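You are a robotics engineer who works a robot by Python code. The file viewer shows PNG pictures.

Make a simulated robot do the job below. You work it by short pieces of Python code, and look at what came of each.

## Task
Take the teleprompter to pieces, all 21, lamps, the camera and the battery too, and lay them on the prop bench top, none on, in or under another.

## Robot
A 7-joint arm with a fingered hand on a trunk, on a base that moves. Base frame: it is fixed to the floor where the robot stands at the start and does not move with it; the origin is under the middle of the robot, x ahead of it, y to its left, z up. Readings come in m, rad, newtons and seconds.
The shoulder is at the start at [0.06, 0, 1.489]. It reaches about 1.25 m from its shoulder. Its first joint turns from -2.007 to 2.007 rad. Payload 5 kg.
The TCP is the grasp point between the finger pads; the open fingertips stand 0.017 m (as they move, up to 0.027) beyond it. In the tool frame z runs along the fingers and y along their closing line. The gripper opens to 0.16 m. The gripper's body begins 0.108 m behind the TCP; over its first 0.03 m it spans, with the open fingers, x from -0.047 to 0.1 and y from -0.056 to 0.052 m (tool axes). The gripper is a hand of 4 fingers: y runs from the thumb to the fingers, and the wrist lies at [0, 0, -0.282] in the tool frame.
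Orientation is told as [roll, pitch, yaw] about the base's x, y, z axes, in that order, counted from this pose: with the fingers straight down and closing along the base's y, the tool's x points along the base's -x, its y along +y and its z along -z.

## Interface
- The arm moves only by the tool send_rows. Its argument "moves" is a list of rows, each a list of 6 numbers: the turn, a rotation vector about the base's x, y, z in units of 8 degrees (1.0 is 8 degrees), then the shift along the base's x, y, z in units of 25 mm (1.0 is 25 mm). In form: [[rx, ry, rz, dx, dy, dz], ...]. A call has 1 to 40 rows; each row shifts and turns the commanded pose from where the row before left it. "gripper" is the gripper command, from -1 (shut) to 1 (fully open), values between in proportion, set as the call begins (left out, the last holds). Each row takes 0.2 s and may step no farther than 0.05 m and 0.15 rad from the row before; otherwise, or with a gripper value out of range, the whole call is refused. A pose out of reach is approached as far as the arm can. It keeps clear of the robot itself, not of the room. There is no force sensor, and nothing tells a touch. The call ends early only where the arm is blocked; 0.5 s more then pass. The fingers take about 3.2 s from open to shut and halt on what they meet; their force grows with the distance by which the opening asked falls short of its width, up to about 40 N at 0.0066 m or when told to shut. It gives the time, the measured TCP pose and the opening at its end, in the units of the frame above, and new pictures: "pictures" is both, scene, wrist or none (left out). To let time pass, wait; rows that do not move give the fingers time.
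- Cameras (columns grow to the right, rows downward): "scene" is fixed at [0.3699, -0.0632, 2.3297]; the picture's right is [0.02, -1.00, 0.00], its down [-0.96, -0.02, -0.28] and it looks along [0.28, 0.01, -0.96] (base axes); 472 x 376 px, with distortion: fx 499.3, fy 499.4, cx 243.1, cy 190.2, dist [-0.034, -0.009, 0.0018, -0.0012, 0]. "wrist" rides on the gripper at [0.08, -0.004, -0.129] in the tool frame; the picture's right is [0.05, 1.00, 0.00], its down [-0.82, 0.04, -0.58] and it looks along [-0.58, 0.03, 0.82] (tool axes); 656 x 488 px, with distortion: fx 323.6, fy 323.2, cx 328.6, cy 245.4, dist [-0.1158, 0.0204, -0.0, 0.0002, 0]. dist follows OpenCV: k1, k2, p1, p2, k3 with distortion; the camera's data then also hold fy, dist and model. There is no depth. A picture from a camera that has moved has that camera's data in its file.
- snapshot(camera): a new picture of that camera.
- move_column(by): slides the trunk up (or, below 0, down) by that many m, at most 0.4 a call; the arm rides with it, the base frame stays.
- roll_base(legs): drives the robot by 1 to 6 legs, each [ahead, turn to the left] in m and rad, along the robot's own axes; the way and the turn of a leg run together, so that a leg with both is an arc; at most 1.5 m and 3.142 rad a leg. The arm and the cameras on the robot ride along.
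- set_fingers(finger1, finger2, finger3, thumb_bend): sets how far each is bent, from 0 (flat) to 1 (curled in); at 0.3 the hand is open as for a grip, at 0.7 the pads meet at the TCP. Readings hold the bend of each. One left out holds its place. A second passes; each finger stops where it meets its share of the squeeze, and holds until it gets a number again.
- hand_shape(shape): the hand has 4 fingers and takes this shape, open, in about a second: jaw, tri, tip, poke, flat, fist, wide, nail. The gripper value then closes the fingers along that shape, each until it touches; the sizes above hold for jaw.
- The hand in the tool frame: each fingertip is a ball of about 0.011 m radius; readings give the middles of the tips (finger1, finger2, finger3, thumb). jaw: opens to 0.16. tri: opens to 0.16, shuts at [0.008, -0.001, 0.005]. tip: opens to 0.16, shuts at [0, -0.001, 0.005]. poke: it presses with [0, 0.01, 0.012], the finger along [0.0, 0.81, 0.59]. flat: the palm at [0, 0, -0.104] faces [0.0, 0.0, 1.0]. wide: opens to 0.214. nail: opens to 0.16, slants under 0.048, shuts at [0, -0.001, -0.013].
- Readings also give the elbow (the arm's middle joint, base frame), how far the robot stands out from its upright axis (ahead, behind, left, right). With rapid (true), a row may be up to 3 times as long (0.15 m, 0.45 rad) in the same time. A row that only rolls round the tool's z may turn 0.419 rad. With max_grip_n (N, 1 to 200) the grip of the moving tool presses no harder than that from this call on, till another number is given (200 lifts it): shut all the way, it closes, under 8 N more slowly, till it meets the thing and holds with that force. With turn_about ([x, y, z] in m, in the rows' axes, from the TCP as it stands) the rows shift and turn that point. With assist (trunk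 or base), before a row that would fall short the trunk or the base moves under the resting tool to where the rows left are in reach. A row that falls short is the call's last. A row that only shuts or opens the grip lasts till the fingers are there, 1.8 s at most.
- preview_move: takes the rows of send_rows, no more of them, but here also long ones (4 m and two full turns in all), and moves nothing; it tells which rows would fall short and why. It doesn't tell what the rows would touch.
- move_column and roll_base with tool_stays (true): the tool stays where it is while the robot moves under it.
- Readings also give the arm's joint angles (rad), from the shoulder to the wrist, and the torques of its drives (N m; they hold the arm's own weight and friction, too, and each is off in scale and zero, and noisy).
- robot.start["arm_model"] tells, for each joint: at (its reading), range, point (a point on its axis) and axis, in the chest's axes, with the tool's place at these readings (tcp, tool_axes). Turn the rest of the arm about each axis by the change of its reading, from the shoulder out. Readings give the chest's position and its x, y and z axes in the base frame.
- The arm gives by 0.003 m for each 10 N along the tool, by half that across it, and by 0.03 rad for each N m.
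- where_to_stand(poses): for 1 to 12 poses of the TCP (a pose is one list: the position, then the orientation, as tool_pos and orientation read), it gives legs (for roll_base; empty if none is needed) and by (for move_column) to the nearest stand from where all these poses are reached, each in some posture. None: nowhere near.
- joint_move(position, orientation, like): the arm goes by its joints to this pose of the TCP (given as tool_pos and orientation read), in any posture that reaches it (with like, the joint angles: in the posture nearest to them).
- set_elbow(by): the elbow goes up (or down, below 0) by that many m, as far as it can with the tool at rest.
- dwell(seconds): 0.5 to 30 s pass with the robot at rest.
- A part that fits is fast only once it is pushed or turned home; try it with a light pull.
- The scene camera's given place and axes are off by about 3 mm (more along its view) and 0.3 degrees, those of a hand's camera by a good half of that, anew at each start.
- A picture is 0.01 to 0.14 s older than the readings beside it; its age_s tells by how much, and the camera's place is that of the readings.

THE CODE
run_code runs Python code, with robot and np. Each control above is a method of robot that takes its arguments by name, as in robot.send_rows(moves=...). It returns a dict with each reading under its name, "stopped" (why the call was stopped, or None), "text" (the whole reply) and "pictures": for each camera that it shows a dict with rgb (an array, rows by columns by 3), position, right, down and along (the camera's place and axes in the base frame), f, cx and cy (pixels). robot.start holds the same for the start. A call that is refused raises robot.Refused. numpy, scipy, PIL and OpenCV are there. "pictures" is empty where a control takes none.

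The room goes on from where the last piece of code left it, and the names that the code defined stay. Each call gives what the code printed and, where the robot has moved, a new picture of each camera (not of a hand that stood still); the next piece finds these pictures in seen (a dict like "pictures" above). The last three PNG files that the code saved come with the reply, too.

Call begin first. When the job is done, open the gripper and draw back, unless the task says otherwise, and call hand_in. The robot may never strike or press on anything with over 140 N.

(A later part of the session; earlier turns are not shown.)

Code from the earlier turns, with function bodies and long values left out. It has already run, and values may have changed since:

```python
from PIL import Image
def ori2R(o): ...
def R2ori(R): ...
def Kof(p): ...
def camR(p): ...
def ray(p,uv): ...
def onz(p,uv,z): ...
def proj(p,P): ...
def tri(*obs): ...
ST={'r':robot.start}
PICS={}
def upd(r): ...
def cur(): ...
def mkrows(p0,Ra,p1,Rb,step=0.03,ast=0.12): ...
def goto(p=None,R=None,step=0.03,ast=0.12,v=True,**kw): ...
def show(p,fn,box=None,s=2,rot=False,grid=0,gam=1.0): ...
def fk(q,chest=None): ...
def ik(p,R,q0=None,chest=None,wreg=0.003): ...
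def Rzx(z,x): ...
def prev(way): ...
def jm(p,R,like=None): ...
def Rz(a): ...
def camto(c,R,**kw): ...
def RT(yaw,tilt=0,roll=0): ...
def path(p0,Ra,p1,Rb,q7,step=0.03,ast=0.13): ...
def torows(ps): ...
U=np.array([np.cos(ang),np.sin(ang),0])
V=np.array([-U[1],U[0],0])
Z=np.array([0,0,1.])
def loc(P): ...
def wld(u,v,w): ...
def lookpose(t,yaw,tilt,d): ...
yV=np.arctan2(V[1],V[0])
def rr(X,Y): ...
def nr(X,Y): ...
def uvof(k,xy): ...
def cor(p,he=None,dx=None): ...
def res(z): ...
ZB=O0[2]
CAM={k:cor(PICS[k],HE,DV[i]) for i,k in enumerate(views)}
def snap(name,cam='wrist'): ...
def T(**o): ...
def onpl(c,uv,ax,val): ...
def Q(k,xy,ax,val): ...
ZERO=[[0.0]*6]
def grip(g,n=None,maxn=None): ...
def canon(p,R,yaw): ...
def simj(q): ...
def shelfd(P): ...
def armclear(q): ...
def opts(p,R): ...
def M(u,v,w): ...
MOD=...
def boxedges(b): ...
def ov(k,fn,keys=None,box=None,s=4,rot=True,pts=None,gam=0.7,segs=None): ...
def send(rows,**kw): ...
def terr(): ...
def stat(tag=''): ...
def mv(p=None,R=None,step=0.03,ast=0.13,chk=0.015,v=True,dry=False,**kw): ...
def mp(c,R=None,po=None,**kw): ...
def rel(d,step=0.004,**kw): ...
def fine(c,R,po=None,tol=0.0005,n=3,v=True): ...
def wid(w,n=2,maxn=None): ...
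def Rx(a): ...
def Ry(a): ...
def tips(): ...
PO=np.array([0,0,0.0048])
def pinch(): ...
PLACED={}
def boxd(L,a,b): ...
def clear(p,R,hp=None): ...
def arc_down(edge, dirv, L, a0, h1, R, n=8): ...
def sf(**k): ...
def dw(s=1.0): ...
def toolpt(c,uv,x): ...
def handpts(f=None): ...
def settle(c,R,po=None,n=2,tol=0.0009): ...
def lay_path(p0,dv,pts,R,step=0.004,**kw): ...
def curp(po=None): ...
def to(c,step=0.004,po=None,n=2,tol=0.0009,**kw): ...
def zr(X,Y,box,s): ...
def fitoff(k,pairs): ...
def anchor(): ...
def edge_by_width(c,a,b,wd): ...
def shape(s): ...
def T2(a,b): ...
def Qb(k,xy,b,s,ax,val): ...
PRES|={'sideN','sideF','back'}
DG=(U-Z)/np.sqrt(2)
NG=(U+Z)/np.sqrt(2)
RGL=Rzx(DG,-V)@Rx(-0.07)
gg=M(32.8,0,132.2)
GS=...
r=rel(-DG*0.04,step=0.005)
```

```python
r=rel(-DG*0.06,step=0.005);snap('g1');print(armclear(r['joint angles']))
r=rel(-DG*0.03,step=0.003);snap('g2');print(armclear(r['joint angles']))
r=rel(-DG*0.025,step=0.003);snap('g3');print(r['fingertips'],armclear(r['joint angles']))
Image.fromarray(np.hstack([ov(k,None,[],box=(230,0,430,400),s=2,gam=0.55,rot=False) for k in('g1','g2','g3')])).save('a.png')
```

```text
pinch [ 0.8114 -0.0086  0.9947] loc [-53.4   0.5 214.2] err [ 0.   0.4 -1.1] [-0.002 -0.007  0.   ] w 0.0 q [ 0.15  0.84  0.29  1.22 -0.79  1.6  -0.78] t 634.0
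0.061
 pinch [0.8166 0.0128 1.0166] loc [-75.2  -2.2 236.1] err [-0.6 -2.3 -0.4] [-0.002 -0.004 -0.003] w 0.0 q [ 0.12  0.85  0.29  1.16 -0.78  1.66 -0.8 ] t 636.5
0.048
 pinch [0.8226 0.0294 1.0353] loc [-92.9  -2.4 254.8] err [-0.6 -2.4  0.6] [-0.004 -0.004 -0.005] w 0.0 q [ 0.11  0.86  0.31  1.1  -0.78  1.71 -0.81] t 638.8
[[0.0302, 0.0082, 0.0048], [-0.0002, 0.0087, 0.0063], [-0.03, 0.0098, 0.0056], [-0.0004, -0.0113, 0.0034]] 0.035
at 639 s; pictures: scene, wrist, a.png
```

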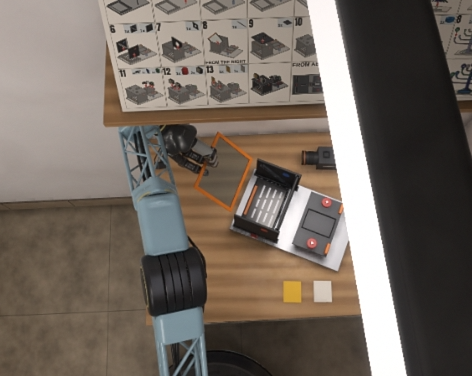

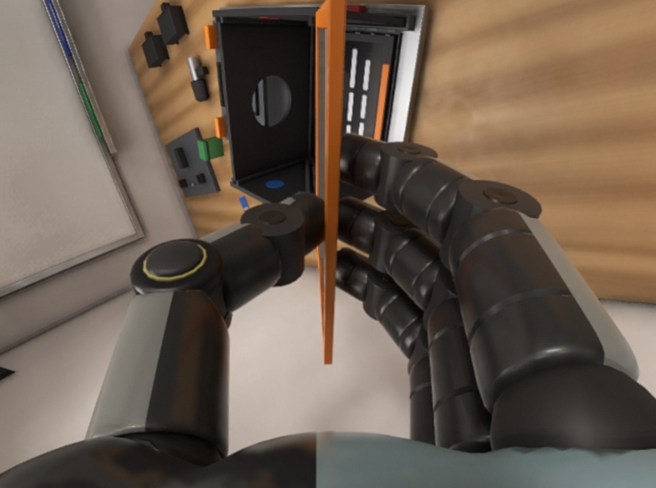

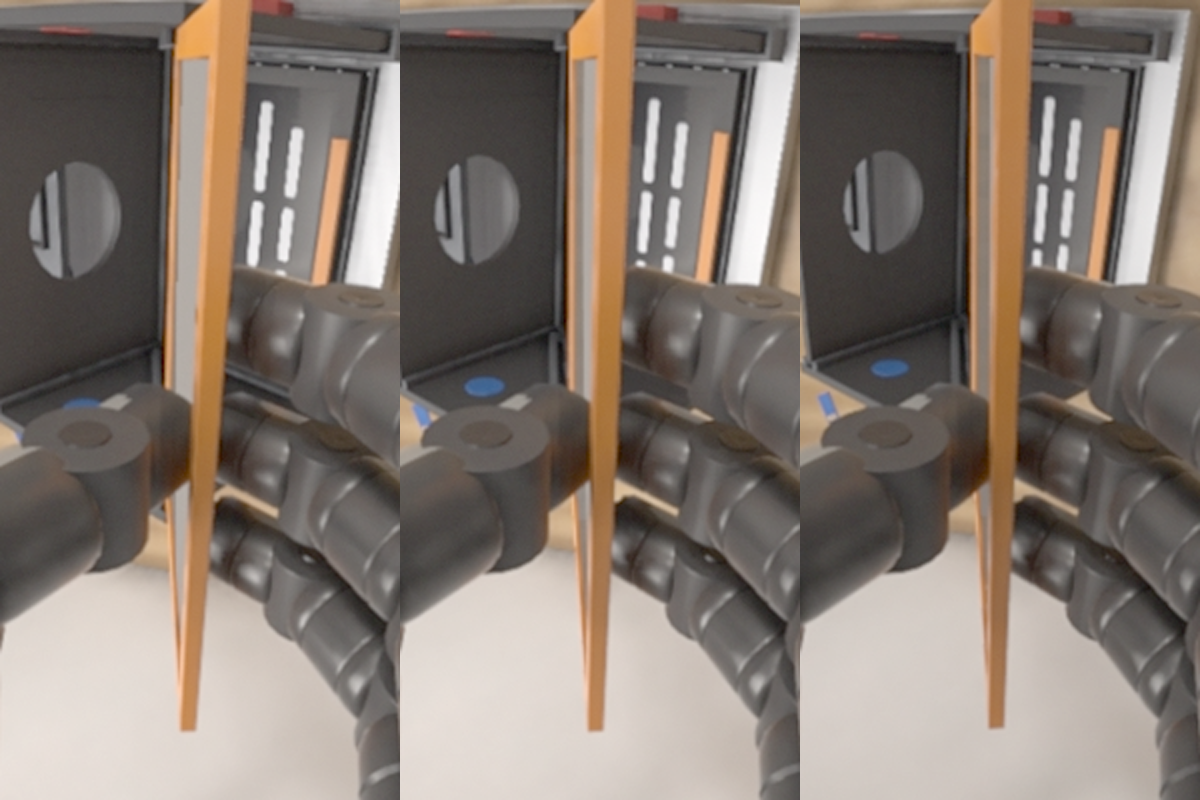

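```python
_hp=handpts
CARRY=[]
def handpts(f=None):
    h=_hp(f);return np.vstack([h]+[np.array(CARRY)]) if CARRY else h
def plate_pts(L,back,hw,a,r=0.003):
    d=np.array([0,-np.sin(a),np.cos(a)]);return [np.r_[PO+d*s+np.array([x,0,0]),r] for s in(-back,L/2,L) for x in(-hw,0,hw)]
CARRY=plate_pts(0.128,0.022,0.0865,0.035)
def RL_(psi,th):
    # tool z at elevation th below horizontal, fingers underneath
    d=np.array([np.cos(psi)*np.cos(th),np.sin(psi)*np.cos(th),-np.sin(th)]);x=np.array([np.sin(psi),-np.cos(psi),0]);return Rzx(d,x)
psi=-1.5;hd=np.array([np.cos(psi),np.sin(psi),0])
print(RL_(psi,0.6)[:,1])
edge=np.array([0.882,0.0,ZB]);L=0.128
def lay_pose(edge,hd,L,a,t=0.0025): return edge-hd*L*np.cos(a)+Z*(L*np.sin(a)+t)
anchor()
for th,a in[(0.62,0.585),(0.58,0.2),(0.85,0.15)]: opts(lay_pose(edge,hd,L,a)-RL_(psi,th)@PO,RL_(psi,th))
mp([0.85,0.10,1.0],RL_(-1.7,0.75),step=0.012,ast=0.05,chk=0.005)
mp(lay_pose(edge,hd,L,0.585)+Z*0.03,RL_(psi,0.62),step=0.012,ast=0.05,chk=0.005)
snap('g1');show('g1','a.png',s=1.6,gam=0.7)
```

```text
[-0.0399  0.5632 -0.8253]
  q [-0.57  1.21 -0.73  1.15 -0.26  1.18 -1.19] e 0.0001 shelf 0.246 elb [0.4417 0.3315 1.2228]
  q [-0.08  1.1   0.25  1.16  2.04 -1.5   2.34] e 0.0003 shelf 0.185 elb [0.5115 0.1549 1.2665]
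  q [-0.58  1.3  -0.72  1.09 -0.26  1.21 -1.14] e 0.0001 shelf 0.292 elb [0.4463 0.3435 1.1799]
  q [-0.11  1.19  0.26  1.1   2.   -1.53  2.38] e 0.0003 shelf 0.217 elb [0.5227 0.1723 1.2235]
  q [-0.51  1.17 -0.64  1.18 -0.13  1.08 -1.25] e 0.0001 shelf 0.23 elb [0.4527 0.3081 1.2381]
  q [ 0.01  1.11  0.37  1.18  2.09 -1.37  2.35] e 0.0003 shelf 0.182 elb [0.5204 0.1184 1.2642]
 pinch [0.8513 0.0972 0.997 ] loc [-166.5    0.4  216.5] err [ 2.3  1.9 -2.9] [ 0.004 -0.007  0.002] w 0.0 q [-0.03  0.93  0.29  1.09 -0.92  1.66 -0.87] t 640.6
 pinch [0.8763 0.1039 0.883 ] loc [-181.6   21.4  102.5] err [ 1.8  2.3 -0.6] [ 0.003 -0.007 -0.003] w 0.0 q [-0.09  1.06  0.23  1.15 -1.09  1.52 -0.84] t 643.0
at 643 s; pictures: scene, wrist, a.png
```

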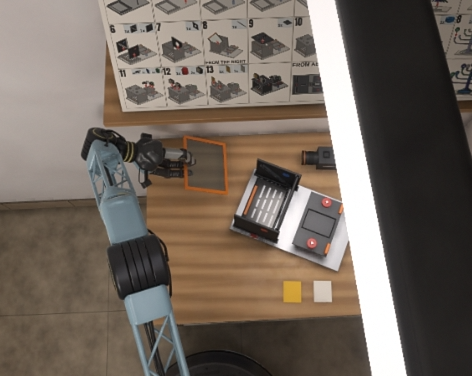

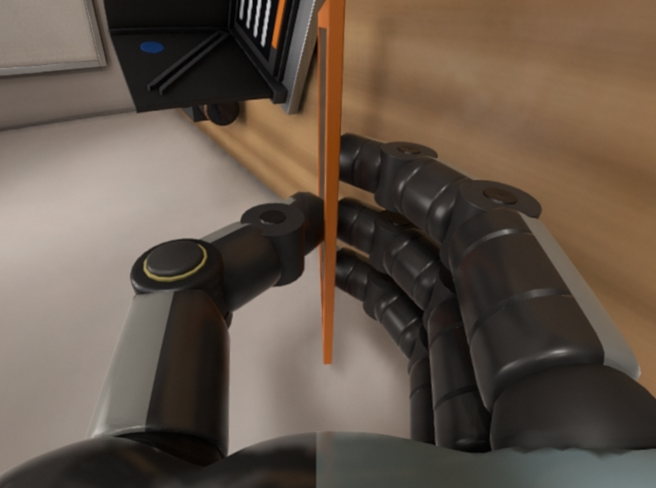

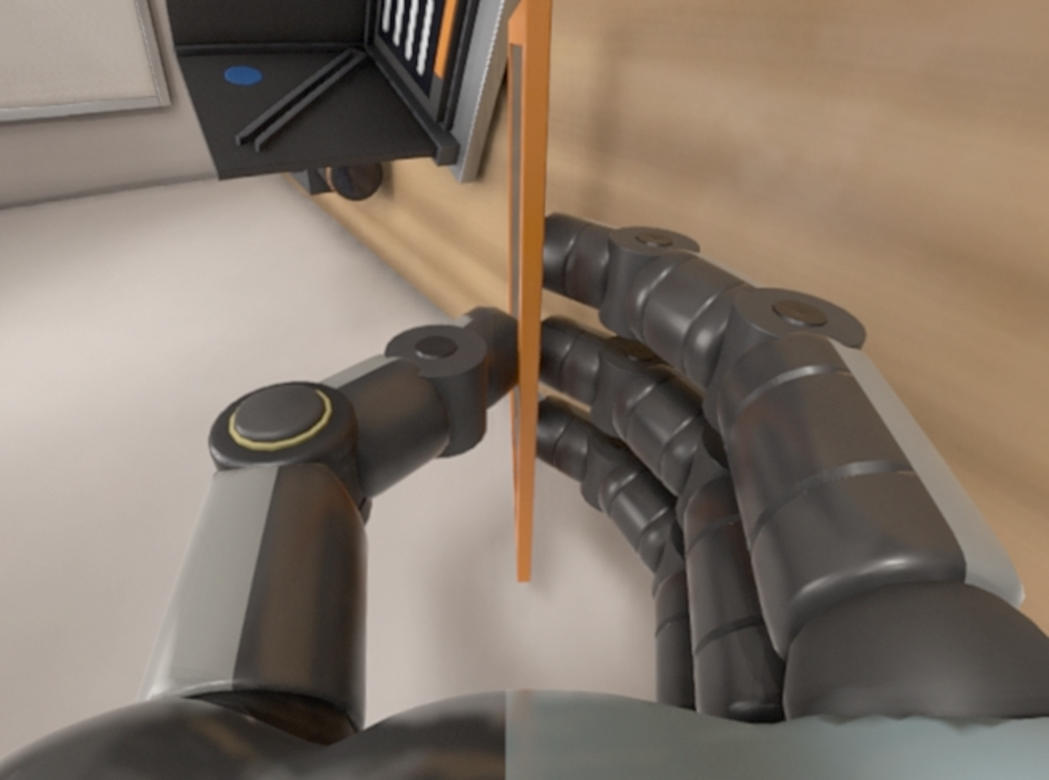

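```python
def follow(lst,po=None,step=0.004,ast=0.03,**kw):
    po=PO if po is None else po;ps=[ST['cmd']]
    for c,R in lst: ps+=path(ps[-1][0],ps[-1][1],np.array(c)-R@po,R,0,step,ast)[0][1:]
    hp=_hp();m=min(min(clear(p,R,hp).values()) for p,R in ps);print('min hand clearance %.4f'%m);assert m>-0.001
    r=send(torows(ps)+ZERO,**kw);stat('followed');assert not r['stopped']
anchor()
follow([(lay_pose(edge,hd,L,0.435)+Z*0.012,RL_(psi,0.47))],step=0.006)
follow([(lay_pose(edge,hd,L,a),RL_(psi,0.47)) for a in(0.435,0.39)],step=0.003);snap('g1')
follow([(lay_pose(edge,hd,L,a),RL_(psi,0.48)) for a in(0.35,0.30)],step=0.003,max_grip_n=12);snap('g2')
Image.fromarray(np.hstack([ov(k,None,[],box=(230,0,480,400),s=2,gam=0.55,rot=False) for k in('g1','g2')])).save('a.png');print(ST['r']['fingertips'])
```

```text
min hand clearance 0.0381
followed pinch [0.8756 0.1164 0.8479] loc [-193.1   16.4   67.4] err [-1.1  1.2 -0.9] [-0.    -0.007  0.004] w 0.0 q [-0.16  1.17  0.19  1.08 -1.16  1.6  -0.79] t 645.0
min hand clearance 0.0208
followed pinch [0.8757 0.1189 0.8299] loc [-195.5   15.6   49.4] err [-1.4  1.4 -1.6] [-0.    -0.007  0.004] w 0.0 q [-0.16  1.2   0.18  1.07 -1.16  1.59 -0.78] t 646.7
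min hand clearance 0.0107
followed pinch [0.8745 0.1251 0.8179] loc [-200.8   12.3   37.4] err [-2.7  0.1 -2.6] [ 0.004 -0.003  0.003] w 0.0 q [-0.17  1.21  0.18  1.06 -1.15  1.58 -0.77] t 648.0
[[0.0299, 0.0084, 0.006], [0.0001, 0.0097, 0.0054], [-0.03, 0.0086, 0.0054], [-0.0004, -0.0113, 0.0034]]
at 648 s; pictures: scene, wrist, a.png
```

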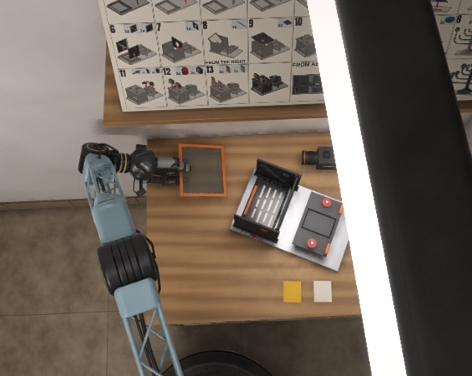

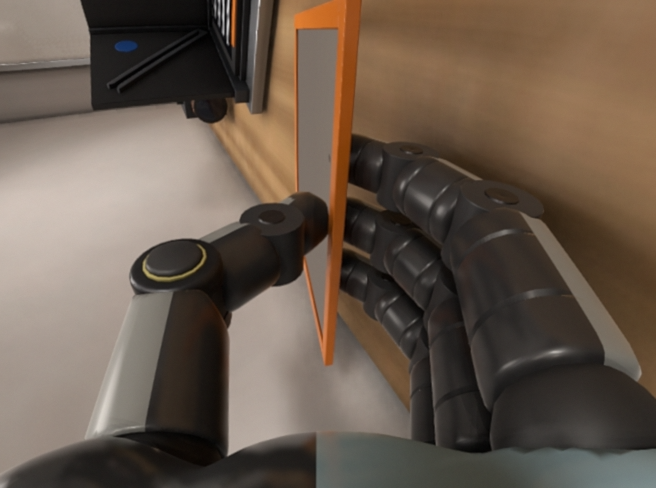

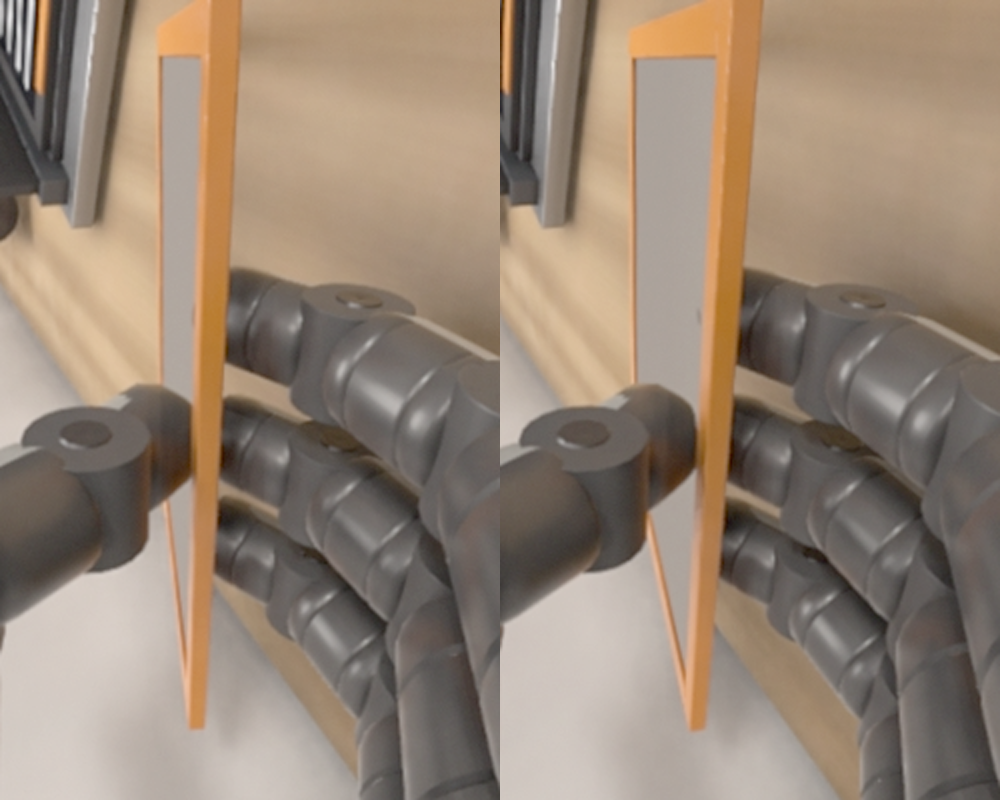

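```python
CARRY=[]
sf(thumb_bend=0.5);snap('g1')
FO=np.array(ST['r']['fingertips'])[:3].mean(0);anchor()
f0=curp(FO);print(FO,f0-[0,0,ZB])
f1=f0-hd*0.004;f1[2]=ZB+0.016
follow([(f0*0.6+f1*0.4+Z*0.002,RL_(psi,0.66)),(f1,RL_(psi,0.85))],po=FO,step=0.003,ast=0.025);snap('g2');print(tips()[:,2])
Image.fromarray(np.hstack([ov(k,None,[],box=(180,0,480,400),s=2,gam=0.55,rot=False) for k in('g1','g2')])).save('a.png')
```

```text
sf {'thumb_bend': 0.5} w 0.0366 [0.7, 0.7, 0.7, 0.61] [[0.0299, 0.0084, 0.006], [0.0001, 0.0098, 0.007], [-0.0306, 0.01, 0.0059], [-0.0002, -0.0327, 0.0053]]
[-0.0002  0.0094  0.0063] [0.8745 0.1273 0.029 ]
min hand clearance 0.0047
followed pinch [0.8758 0.1087 0.8173] loc [-185.9   19.3   36.8] err [1.7 1.  0.7] [ 0.    -0.01   0.002] w 0.0522 q [-0.    1.1   0.34  1.18 -1.03  1.36 -0.81] t 653.2
[17.6 17.1 16.4 58.3]
at 653 s; pictures: scene, wrist, a.png
```

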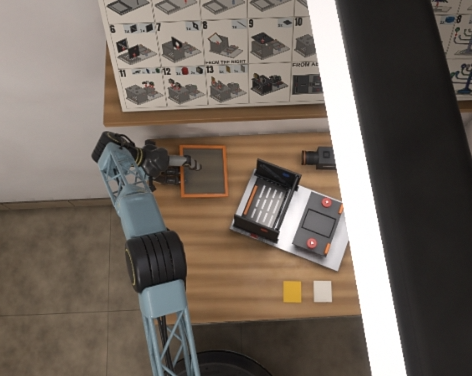

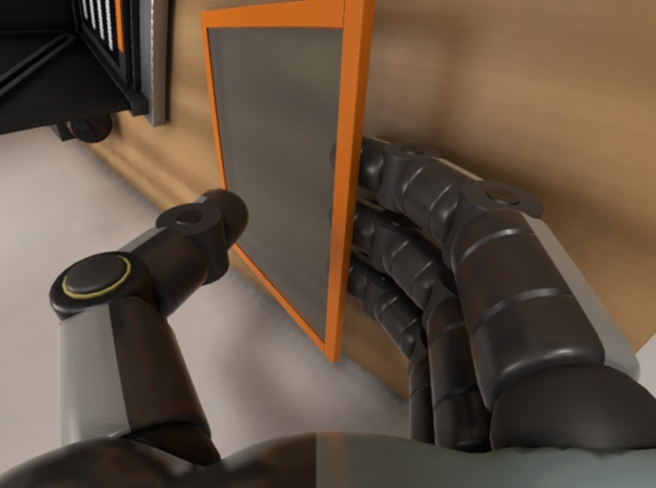

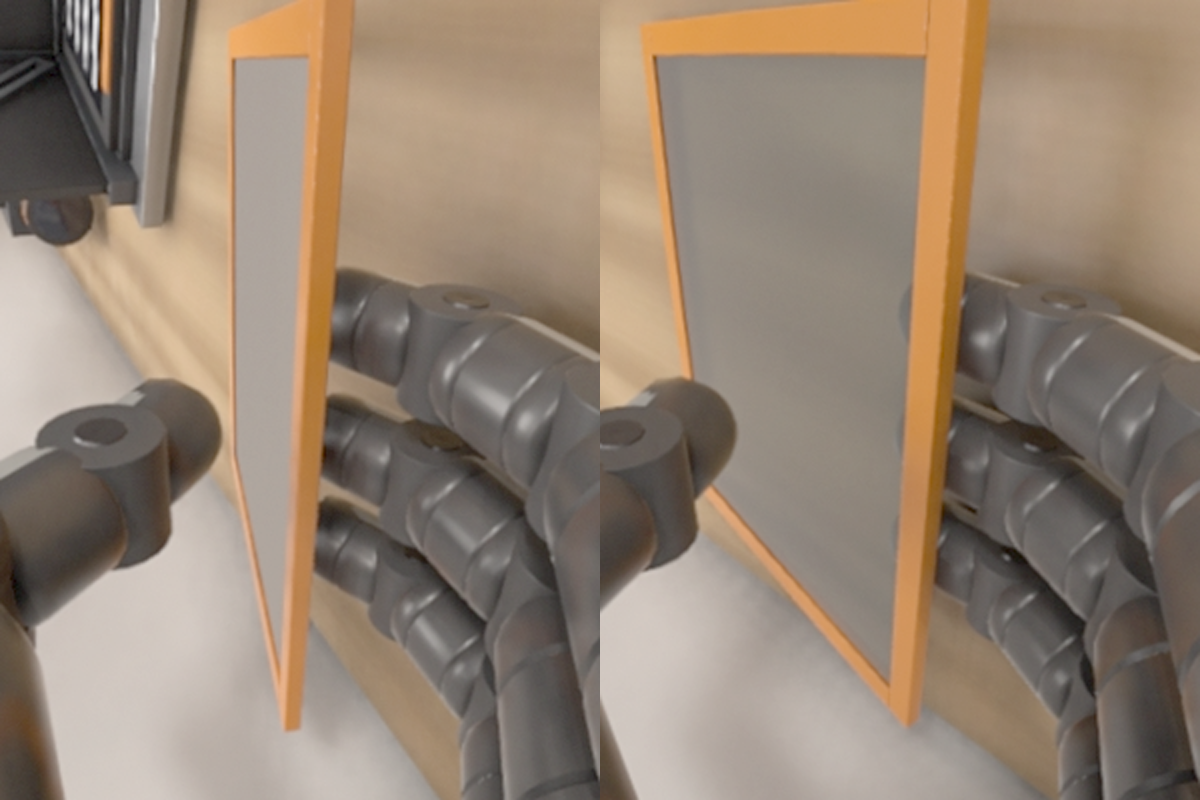

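```python
sf(thumb_bend=0.27);dw(1.0);anchor()
f0=curp(FO);f1=f0-hd*0.012;f1[2]=ZB+0.0165
follow([(f1,RL_(psi,1.28))],po=FO,step=0.002,ast=0.025);snap('g1')
f2=f1-hd*0.012
follow([(f2,RL_(psi,1.28))],po=FO,step=0.0015);snap('g2');print(tips()[:,2])
Image.fromarray(np.hstack([ov(k,None,[],box=(120,0,480,400),s=1.65,gam=0.55,rot=False) for k in('g1','g2')])).save('a.png')
```

```text
sf {'thumb_bend': 0.27} w 0.0602 [0.7, 0.7, 0.7, 0.54] [[0.0299, 0.0084, 0.006], [0.0002, 0.009, 0.006], [-0.0306, 0.01, 0.0059], [0.0004, -0.0609, 0.0079]]
min hand clearance 0.0059
followed pinch [0.8765 0.0917 0.8165] loc [-170.2   26.    36. ] err [-1.2 -1.1  1.1] [-0.    -0.004  0.   ] w 0.0985 q [ 0.22  1.03  0.53  1.26 -0.83  1.14 -0.96] t 659.6
min hand clearance 0.0062
followed pinch [0.8768 0.1049 0.8156] loc [-182.7   21.6   35.1] err [-2.2 -0.2  1. ] [-0.    -0.004  0.   ] w 0.098 q [ 0.2   1.04  0.52  1.25 -0.83  1.15 -0.95] t 661.6
[18.1 17.8 17.6 53.2]
at 662 s; pictures: scene, wrist, a.png
```

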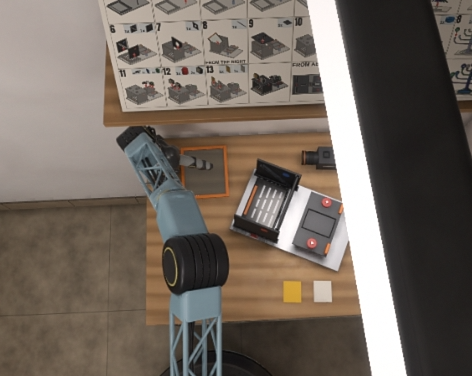

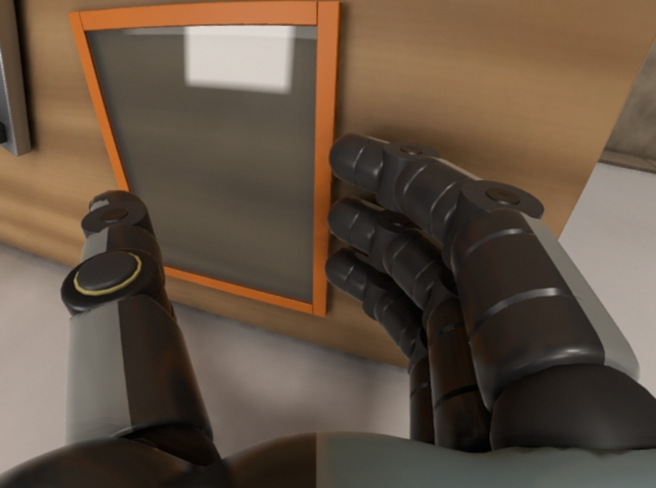

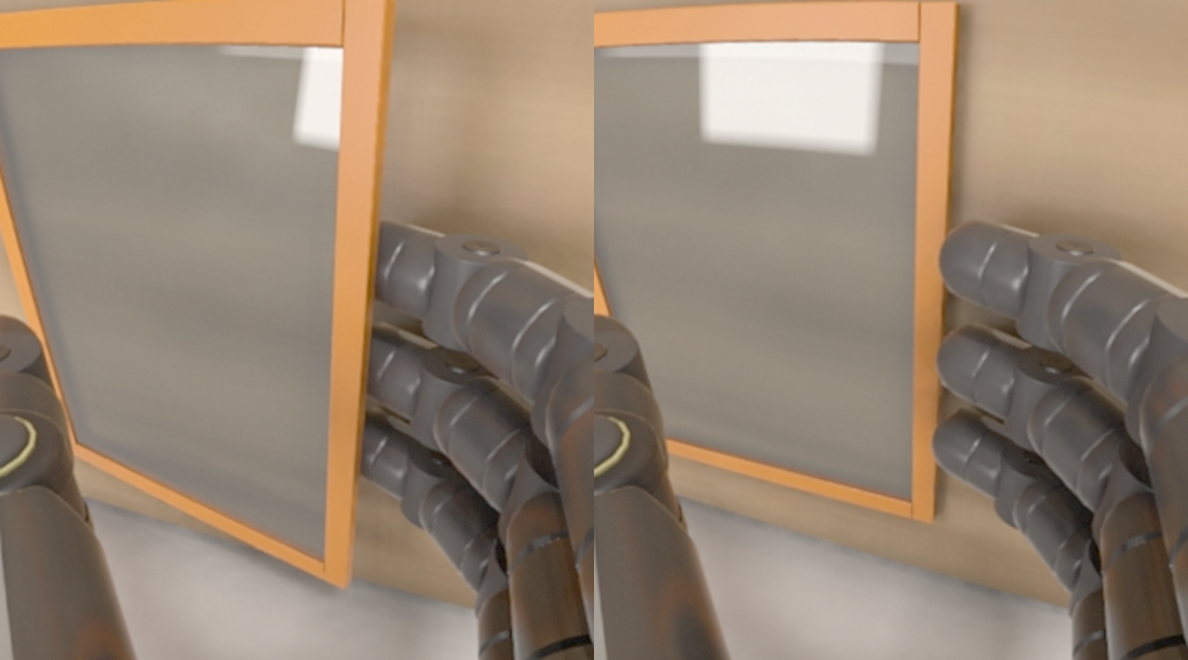

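```python
rel(-hd*0.01+Z*0.03,step=0.008);rel(Z*0.06,step=0.02);anchor()
shape('jaw');wid(0.028,3)
RB=RT(yV,0)@Rx(-0.07)
mp([0.72,0.05,1.0],RB,step=0.02)
s=snap('s1','scene');print([onz(s,uv,ZB+0.004)[:2] for uv in[(180,146),(228,146),(230,196),(182,197)]])
PLACED['glass']=(0.785,0.975,-0.015,0.15,0.006)
gb=M(141.5,-40,138)
mp(gb+Z*0.06,RB,step=0.02);anchor()
PRES.discard('back')
to(gb+Z*0.035,step=0.008,n=1)
snap('g1');ov('g1','a.png',['back'],box=(200,40,460,330),s=3.4,gam=0.55,pts=[M(*t) for t in tips()],rot=False)
```

```text
pinch [0.8752 0.1129 0.8459] loc [-189.6   17.3   65.4] err [-0.1 -0.3  1.3] [-0.    -0.004  0.   ] w 0.098 q [ 0.21  1.01  0.56  1.25 -0.82  1.19 -0.95] t 663.0
 pinch [0.8752 0.1124 0.9041] loc [-189.1   17.5  123.6] err [ 0.4 -0.1 -0.5] [ 0.001 -0.003  0.   ] w 0.098 q [ 0.21  0.95  0.57  1.23 -0.78  1.25 -0.99] t 664.1
 pinch [0.7213 0.0501 1.0022] loc [ -76.5 -104.5  221.7] err [-0.3  1.   2.3] [-0.001  0.    -0.002] w 0.029 q [ 0.54  0.47  0.5   1.74 -0.19  0.96 -1.04] t 671.0
[array([0.9676, 0.1595]), array([0.9711, 0.0006]), array([ 0.7996, -0.0113]), array([0.7927, 0.1427])]
 pinch [ 0.7027 -0.1744  0.9796] loc [140.1 -42.5 199.1] err [-1.1 -2.8  1.2] [-0.003  0.    -0.002] w 0.029 q [ 0.52  0.49  0.03  1.69  0.07  0.96 -1.59] t 673.8
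to pinch [ 0.7054 -0.1771  0.954 ] loc [141.7 -39.  173.5] err [0.5 2.2 0.9] [-0.    -0.003 -0.002] w 0.029 q [ 0.52  0.52  0.03  1.7   0.06  0.92 -1.6 ] t 675.6
at 676 s; pictures: scene, wrist, a.png
```

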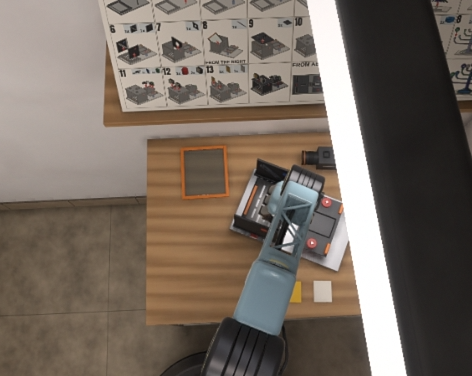

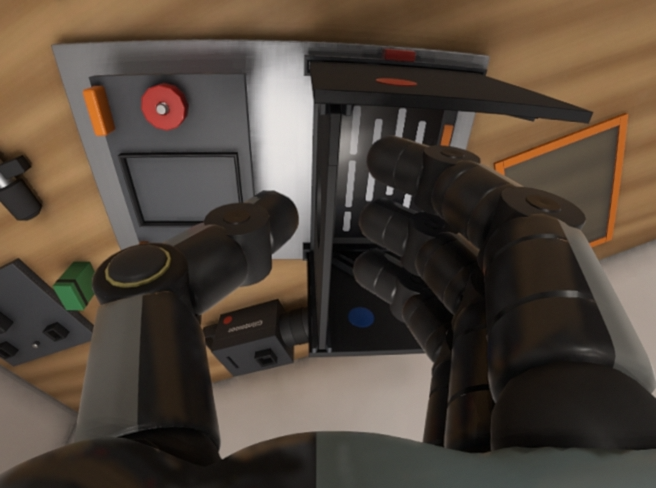

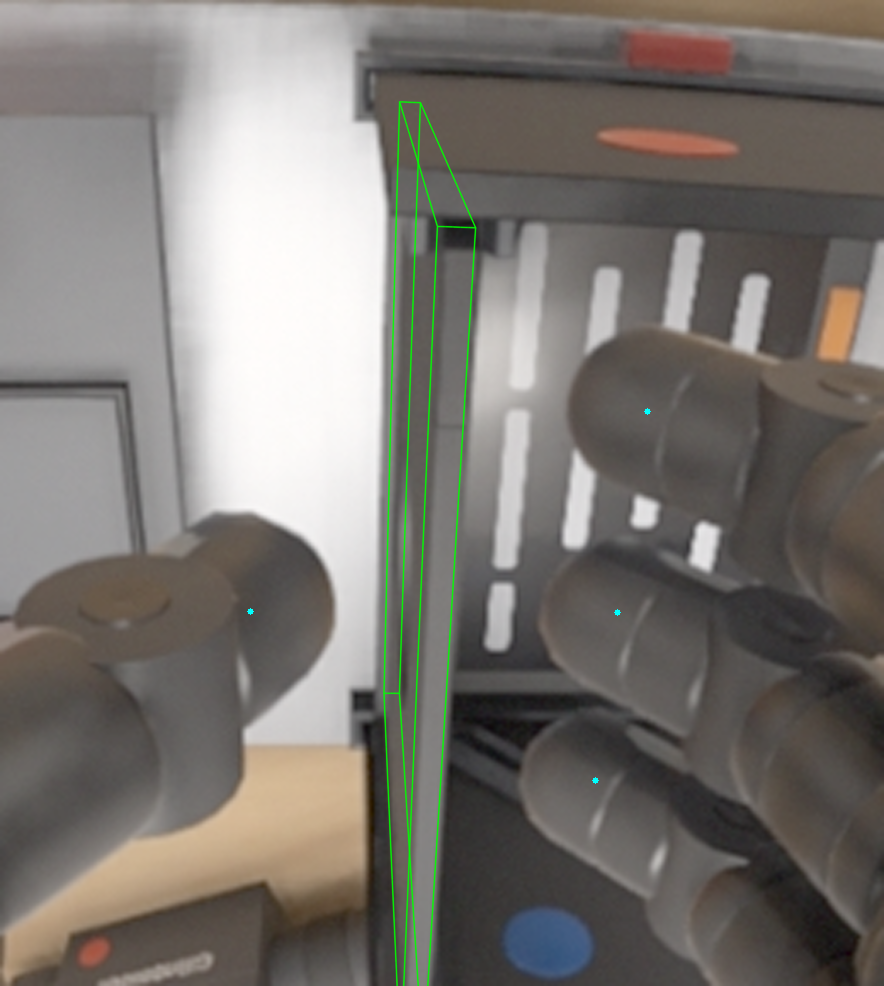

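```python
gb=M(141,-37,138)
to(gb,step=0.005,n=2);snap('g1')
r=grip(-1,10,25);stat('closed');print(r['fingertips']);snap('g2')
r=rel(Z*0.02,step=0.003);snap('g3');print(r['fingertips'])
Image.fromarray(np.hstack([ov(k,None,[],box=(230,0,430,400),s=2,gam=0.55,rot=False) for k in('g1','g2','g3')])).save('a.png')
```

```text
to pinch [ 0.7096 -0.1763  0.9184] loc [139.5 -35.4 137.9] err [ 0.   2.8 -0.3] [-0.001 -0.003 -0.002] w 0.029 q [ 0.52  0.56  0.03  1.72  0.06  0.86 -1.59] t 678.4
closed pinch [ 0.7093 -0.1765  0.919 ] loc [139.7 -35.7 138.5] err [ 0.   2.8 -0.7] [-0.002 -0.002 -0.002] w 0.0019 q [ 0.52  0.57  0.04  1.72  0.06  0.86 -1.6 ] t 681.8
[[0.0302, 0.0098, 0.006], [0.0, 0.0103, 0.0053], [-0.0306, 0.0098, 0.0062], [0.0001, -0.013, 0.0025]]
 pinch [ 0.709  -0.1768  0.9391] loc [140.1 -35.8 158.6] err [ 0.4  2.7 -0.6] [-0.004 -0.005 -0.002] w 0.0019 q [ 0.52  0.55  0.04  1.7   0.06  0.9  -1.59] t 683.5
[[0.0302, 0.0098, 0.006], [0.0, 0.0103, 0.0053], [-0.0306, 0.0098, 0.0062], [0.0001, -0.013, 0.0025]]
at 684 s; pictures: scene, wrist, a.png
```

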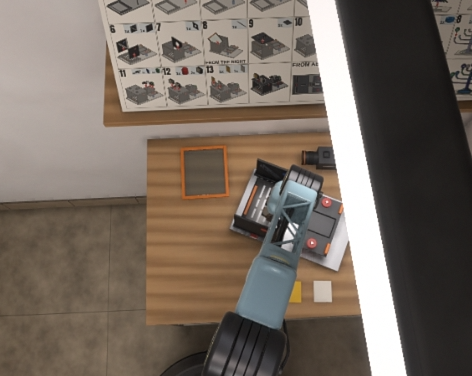

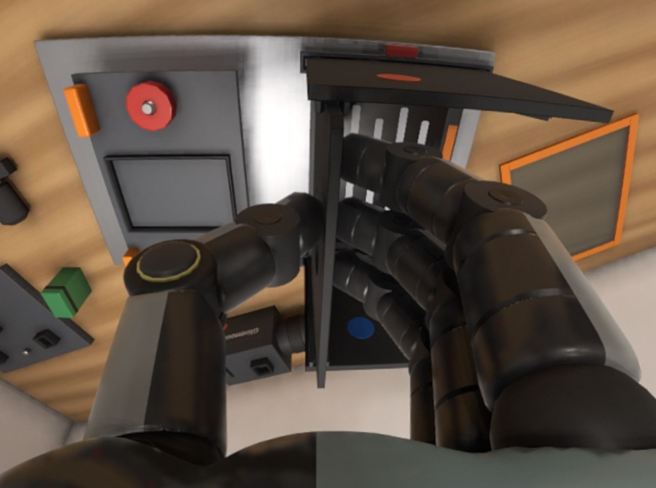

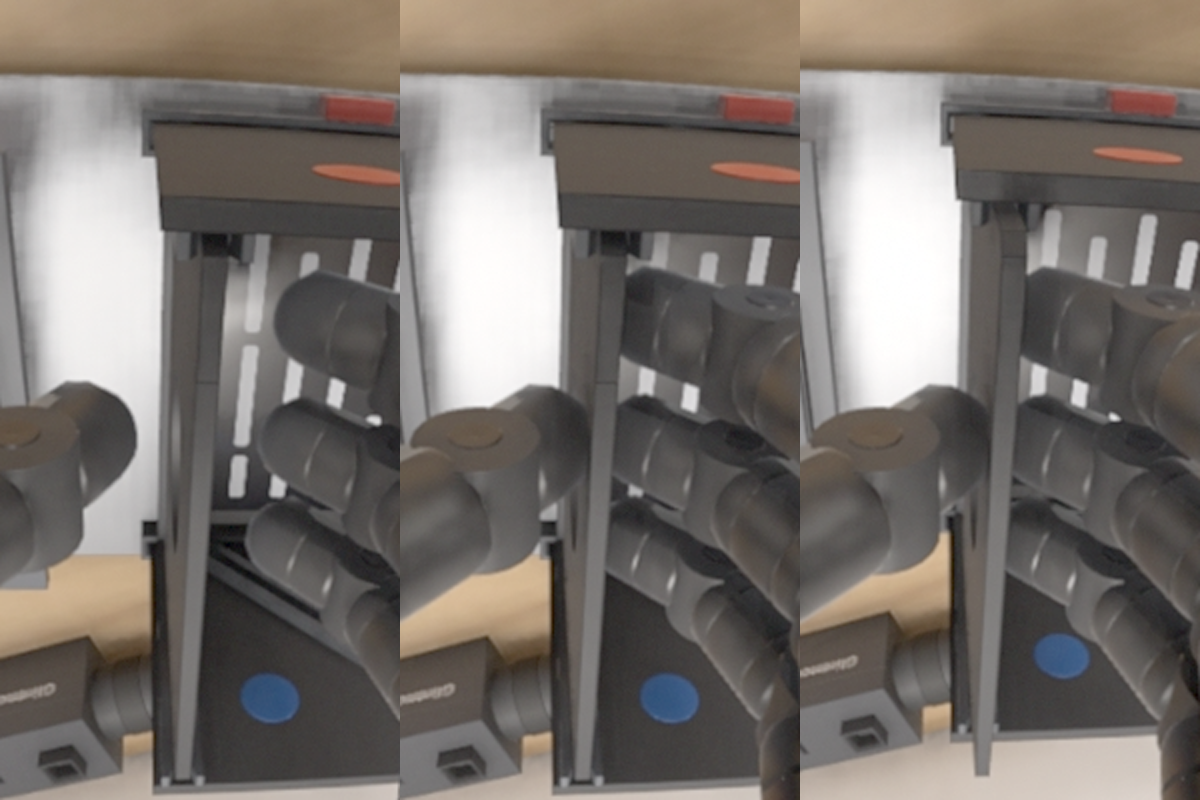

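```python
r=rel(Z*0.06,step=0.006);snap('g1')
r=rel(Z*0.05,step=0.005);snap('g2');print(armclear(r['joint angles']))
r=rel(Z*0.025,step=0.004);snap('g3');print(r['fingertips'],armclear(r['joint angles']))
Image.fromarray(np.hstack([ov(k,None,['sideN'],box=(230,0,430,400),s=2,gam=0.55,rot=False) for k in('g1','g2','g3')])).save('a.png')
```

```text
pinch [ 0.708  -0.1779  1.0007] loc [141.5 -36.4 220.2] err [1.8 2.1 1. ] [-0.002 -0.003 -0.001] w 0.0019 q [ 0.53  0.48  0.04  1.66  0.06  1.   -1.58] t 686.2
 pinch [ 0.7099 -0.1772  1.0472] loc [140.2 -34.9 266.7] err [ 0.5  3.6 -2.5] [-0.001 -0.003 -0.003] w 0.0018 q [ 0.53  0.44  0.04  1.61  0.06  1.09 -1.58] t 688.7
0.021
 pinch [ 0.7083 -0.1772  1.0749] loc [140.7 -36.4 294.4] err [1.  2.1 0.2] [-0.001 -0.003 -0.003] w 0.0018 q [ 0.53  0.42  0.04  1.58  0.06  1.14 -1.57] t 690.4
[[0.0293, 0.0093, 0.006], [0.0, 0.0103, 0.0053], [-0.0306, 0.0098, 0.0062], [0.0001, -0.013, 0.0025]] 0.006
at 690 s; pictures: scene, wrist, a.png
```

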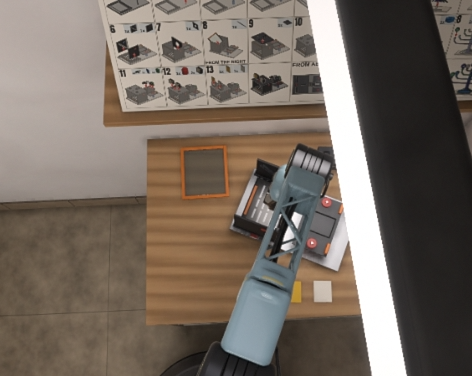

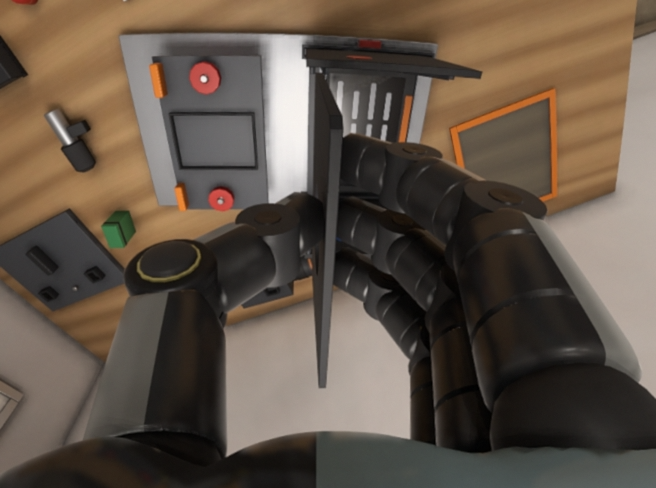

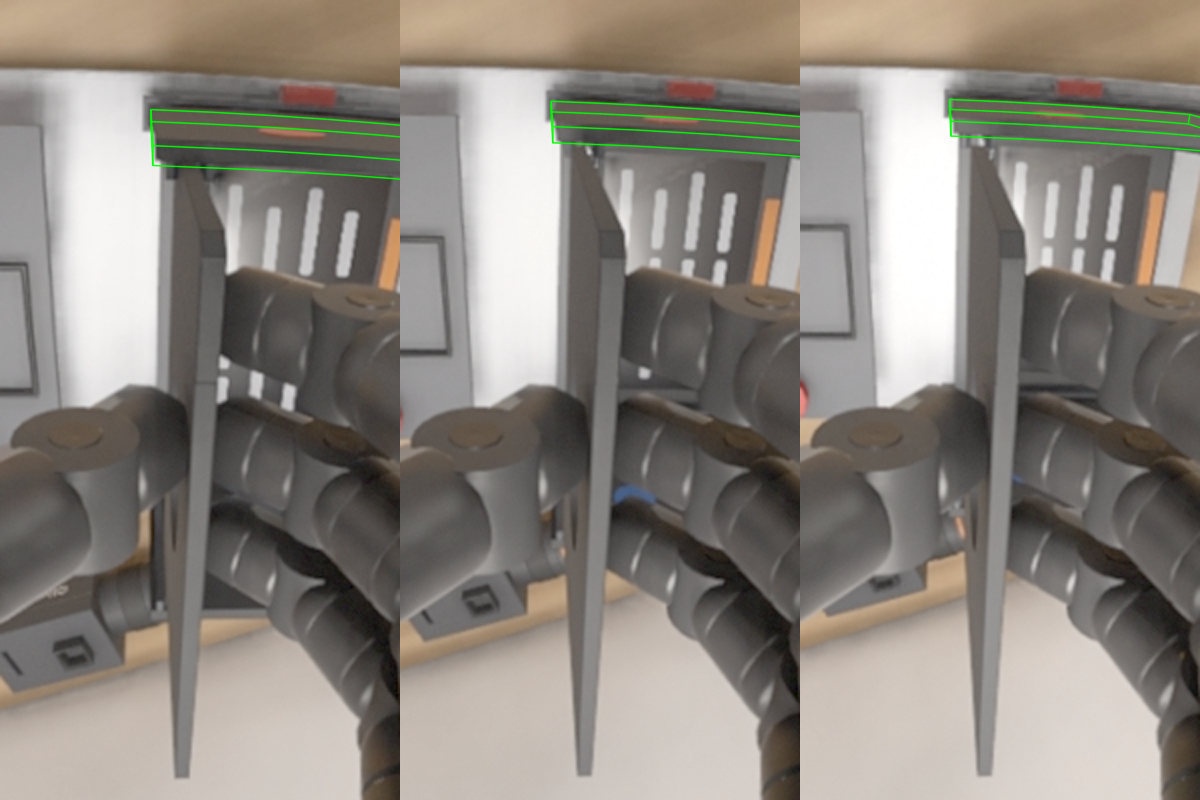

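```python
L=0.125
CARRY=[p+np.array([-0.036,0,0,0]) for p in plate_pts(L,0.018,0.086,0.07)]
anchor()
mp([0.655,-0.14,1.078],RB,step=0.012,chk=0.003)
mp([0.63,0.07,1.07],RL_(psi,1.35),step=0.015,ast=0.05,chk=0.005)
edge=np.array([0.642,0.035,ZB])
mp([0.635,0.13,0.95],RL_(psi,0.85),step=0.012,ast=0.05,chk=0.005)
mp(lay_pose(edge,hd,L,0.585)+Z*0.03,RL_(psi,0.62),step=0.012,ast=0.05,chk=0.005)
snap('g1');show('g1','a.png',s=1.6,gam=0.7)
```

```text
pinch [ 0.6543 -0.1406  1.0787] loc [125.6 -99.8 298.2] err [ 0.8 -0.4 -0.2] [-0.001 -0.003 -0.003] w 0.0018 q [ 0.51  0.3   0.05  1.75  0.06  1.09 -1.55] t 692.1
 pinch [0.6289 0.0698 1.0726] loc [ -62.2 -197.9  292.1] err [ 0.8 -0.8  1.7] [ 0.001 -0.001  0.001] w 0.0018 q [ 0.15  0.23  0.19  1.89 -0.3   1.08 -1.3 ] t 695.6
 pinch [0.6342 0.1311 0.95  ] loc [-121.5 -214.6  169.5] err [-0.2 -0.8 -0.6] [ 0.001  0.003 -0.001] w 0.0019 q [-0.22  0.53  0.12  1.89 -0.78  1.2  -0.68] t 698.4
 pinch [0.6335 0.1388 0.8829] loc [-128.4 -218.   102.4] err [ 1.3 -0.6  0.4] [ 0.006  0.    -0.004] w 0.0019 q [-0.35  0.74  0.05  1.84 -0.89  1.3  -0.49] t 699.9
at 700 s; pictures: scene, wrist, a.png
```

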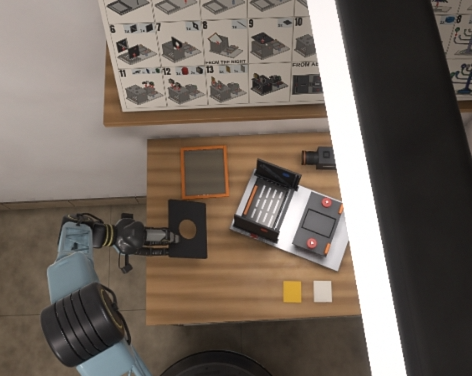

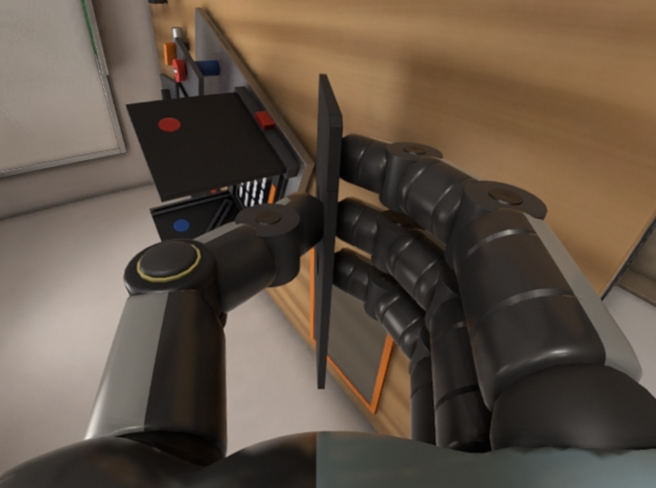

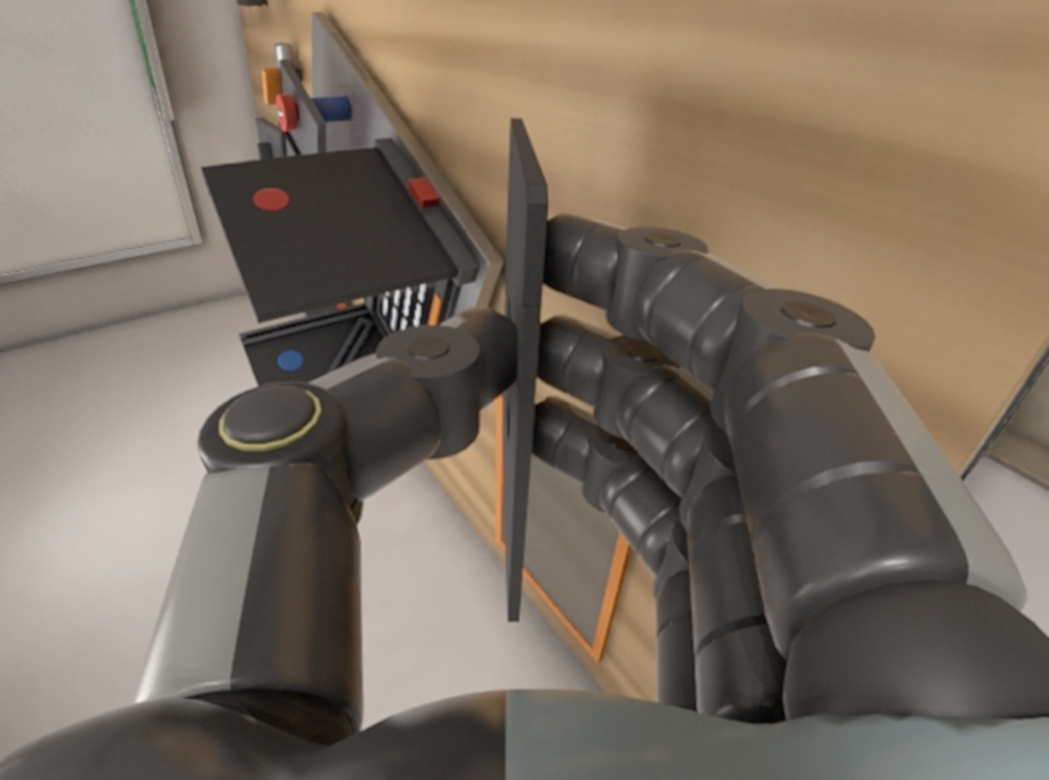

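```python
stat()
print(psi,hd,edge,L, PLACED, PRES)
```

```text
pinch [0.6335 0.1388 0.8829] loc [-128.4 -218.   102.4] err [ 1.3 -0.6  0.4] [ 0.006  0.    -0.004] w 0.0019 q [-0.35  0.74  0.05  1.84 -0.89  1.3  -0.49] t 699.9
-1.5 [ 0.0707 -0.9975  0.    ] [0.642  0.035  0.7805] 0.125 {'gelN': (0.467, 0.535, -0.338, -0.282, 0.004), 'lampN': (0.49, 0.567, -0.672, -0.608, 0.028), 'gelF': (0.462, 0.532, -0.247, -0.19, 0.004), 'lampF': (0.478, 0.557, -0.557, -0.492, 0.028), 'tally': (0.478, 0.502, -0.442, -0.418, 0.03), 'mic': (0.604, 0.69, -0.51, -0.45, 0.03), 'batt': (0.752, 0.8, -0.527, -0.482, 0.047), 'camera': (0.897, 0.956, -0.41, -0.245, 0.073), 'card': (0.88, 0.92, -0.5, -0.46, 0.003), 'roof': (0.725, 0.885, -0.77, -0.565, 0.031), 'glass': (0.785, 0.975, -0.015, 0.15, 0.006)} {'plate', 'sideF', 'base', 'sideN'}
at 700 s; pictures: none, as the robot has not moved
```

```python
snap('s','scene');snap('w')
show(CAM['s'],'a.png',s=2.2,gam=0.8);show(CAM['w'],'b.png',s=1.4,gam=0.8)
```

```text
at 700 s; pictures: a.png, b.png
```

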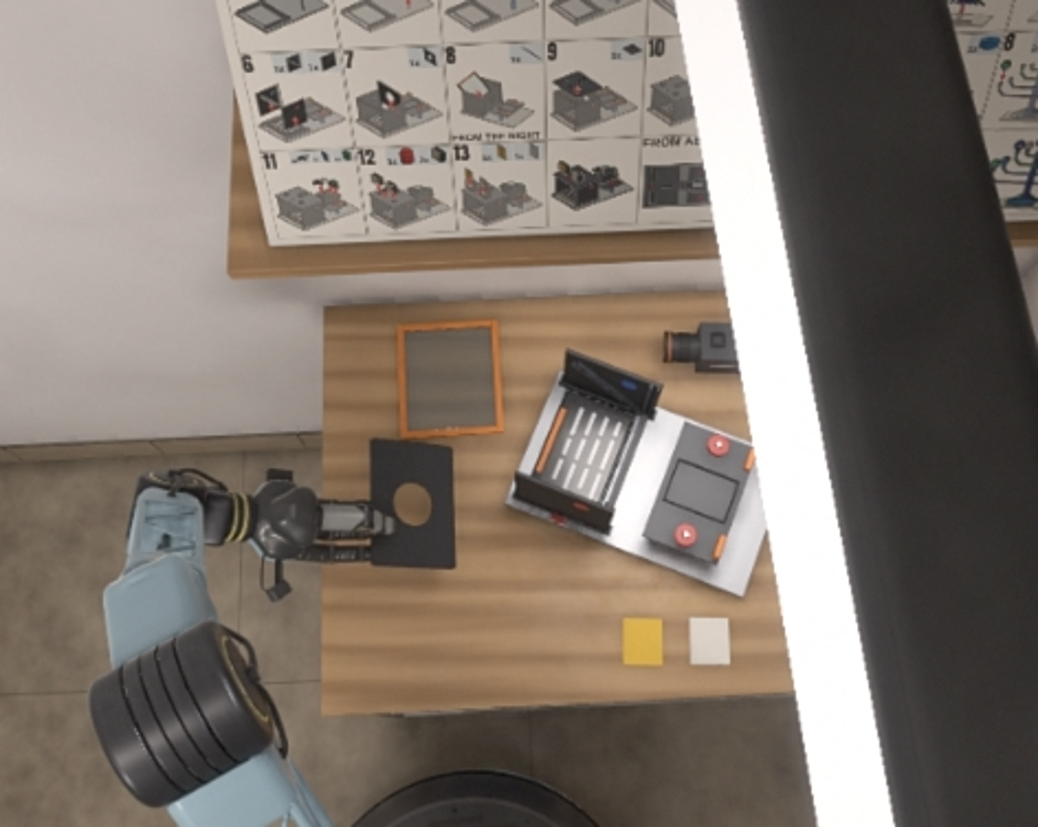

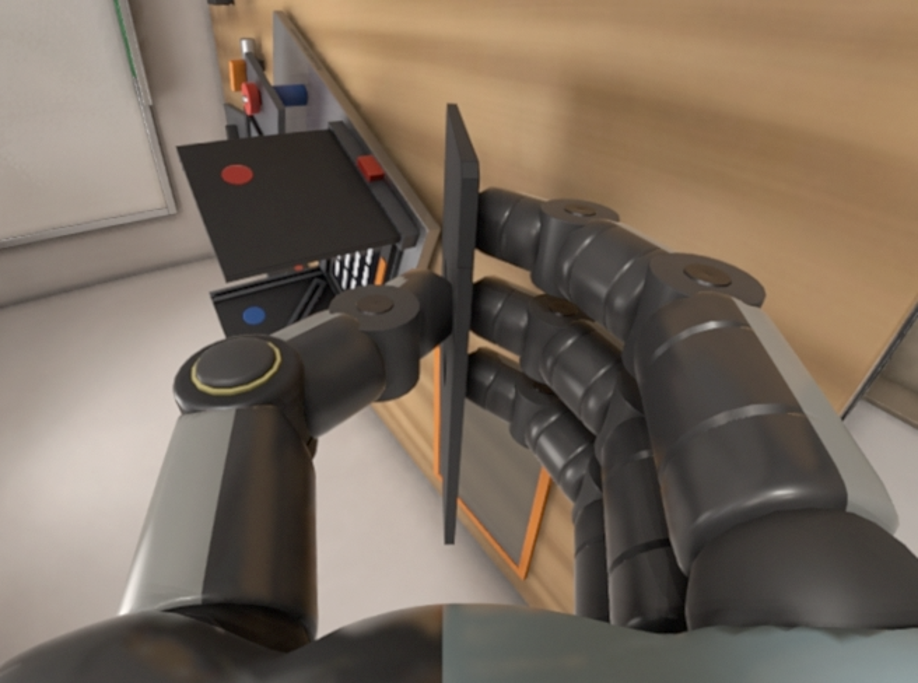

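```python
anchor(); follow([(lay_pose(edge,hd,L,0.435)+Z*0.012,RL_(psi,0.47))],step=0.006)
follow([(lay_pose(edge,hd,L,a),RL_(psi,0.47)) for a in(0.435,0.39)],step=0.003)
snap('w');show(CAM['w'],'a.png',s=1.2,gam=0.8)
follow([(lay_pose(edge,hd,L,a),RL_(psi,0.48)) for a in(0.35,0.30)],step=0.003,max_grip_n=12)
```

```text
min hand clearance 0.0365
followed pinch [0.6325 0.1497 0.848 ] loc [-138.3 -222.8   67.5] err [-0.3 -1.6 -0.1] [ 0.004 -0.003  0.001] w 0.0019 q [-0.42  0.87  0.02  1.78 -0.92  1.39 -0.42] t 701.7
min hand clearance 0.0194
followed pinch [0.6335 0.1528 0.831 ] loc [-141.6 -223.    50.5] err [-1.5 -0.8  0.1] [ 0.004 -0.003  0.001] w 0.0019 q [-0.43  0.9   0.01  1.77 -0.92  1.37 -0.4 ] t 703.7
min hand clearance 0.0095
followed pinch [0.6342 0.1549 0.8187] loc [-143.7 -223.    38.2] err [-1.   0.3 -0.9] [ 0.006 -0.002  0.002] w 0.001 q [-0.43  0.92  0.02  1.76 -0.92  1.36 -0.4 ] t 705.2
at 705 s; pictures: scene, wrist, a.png
```

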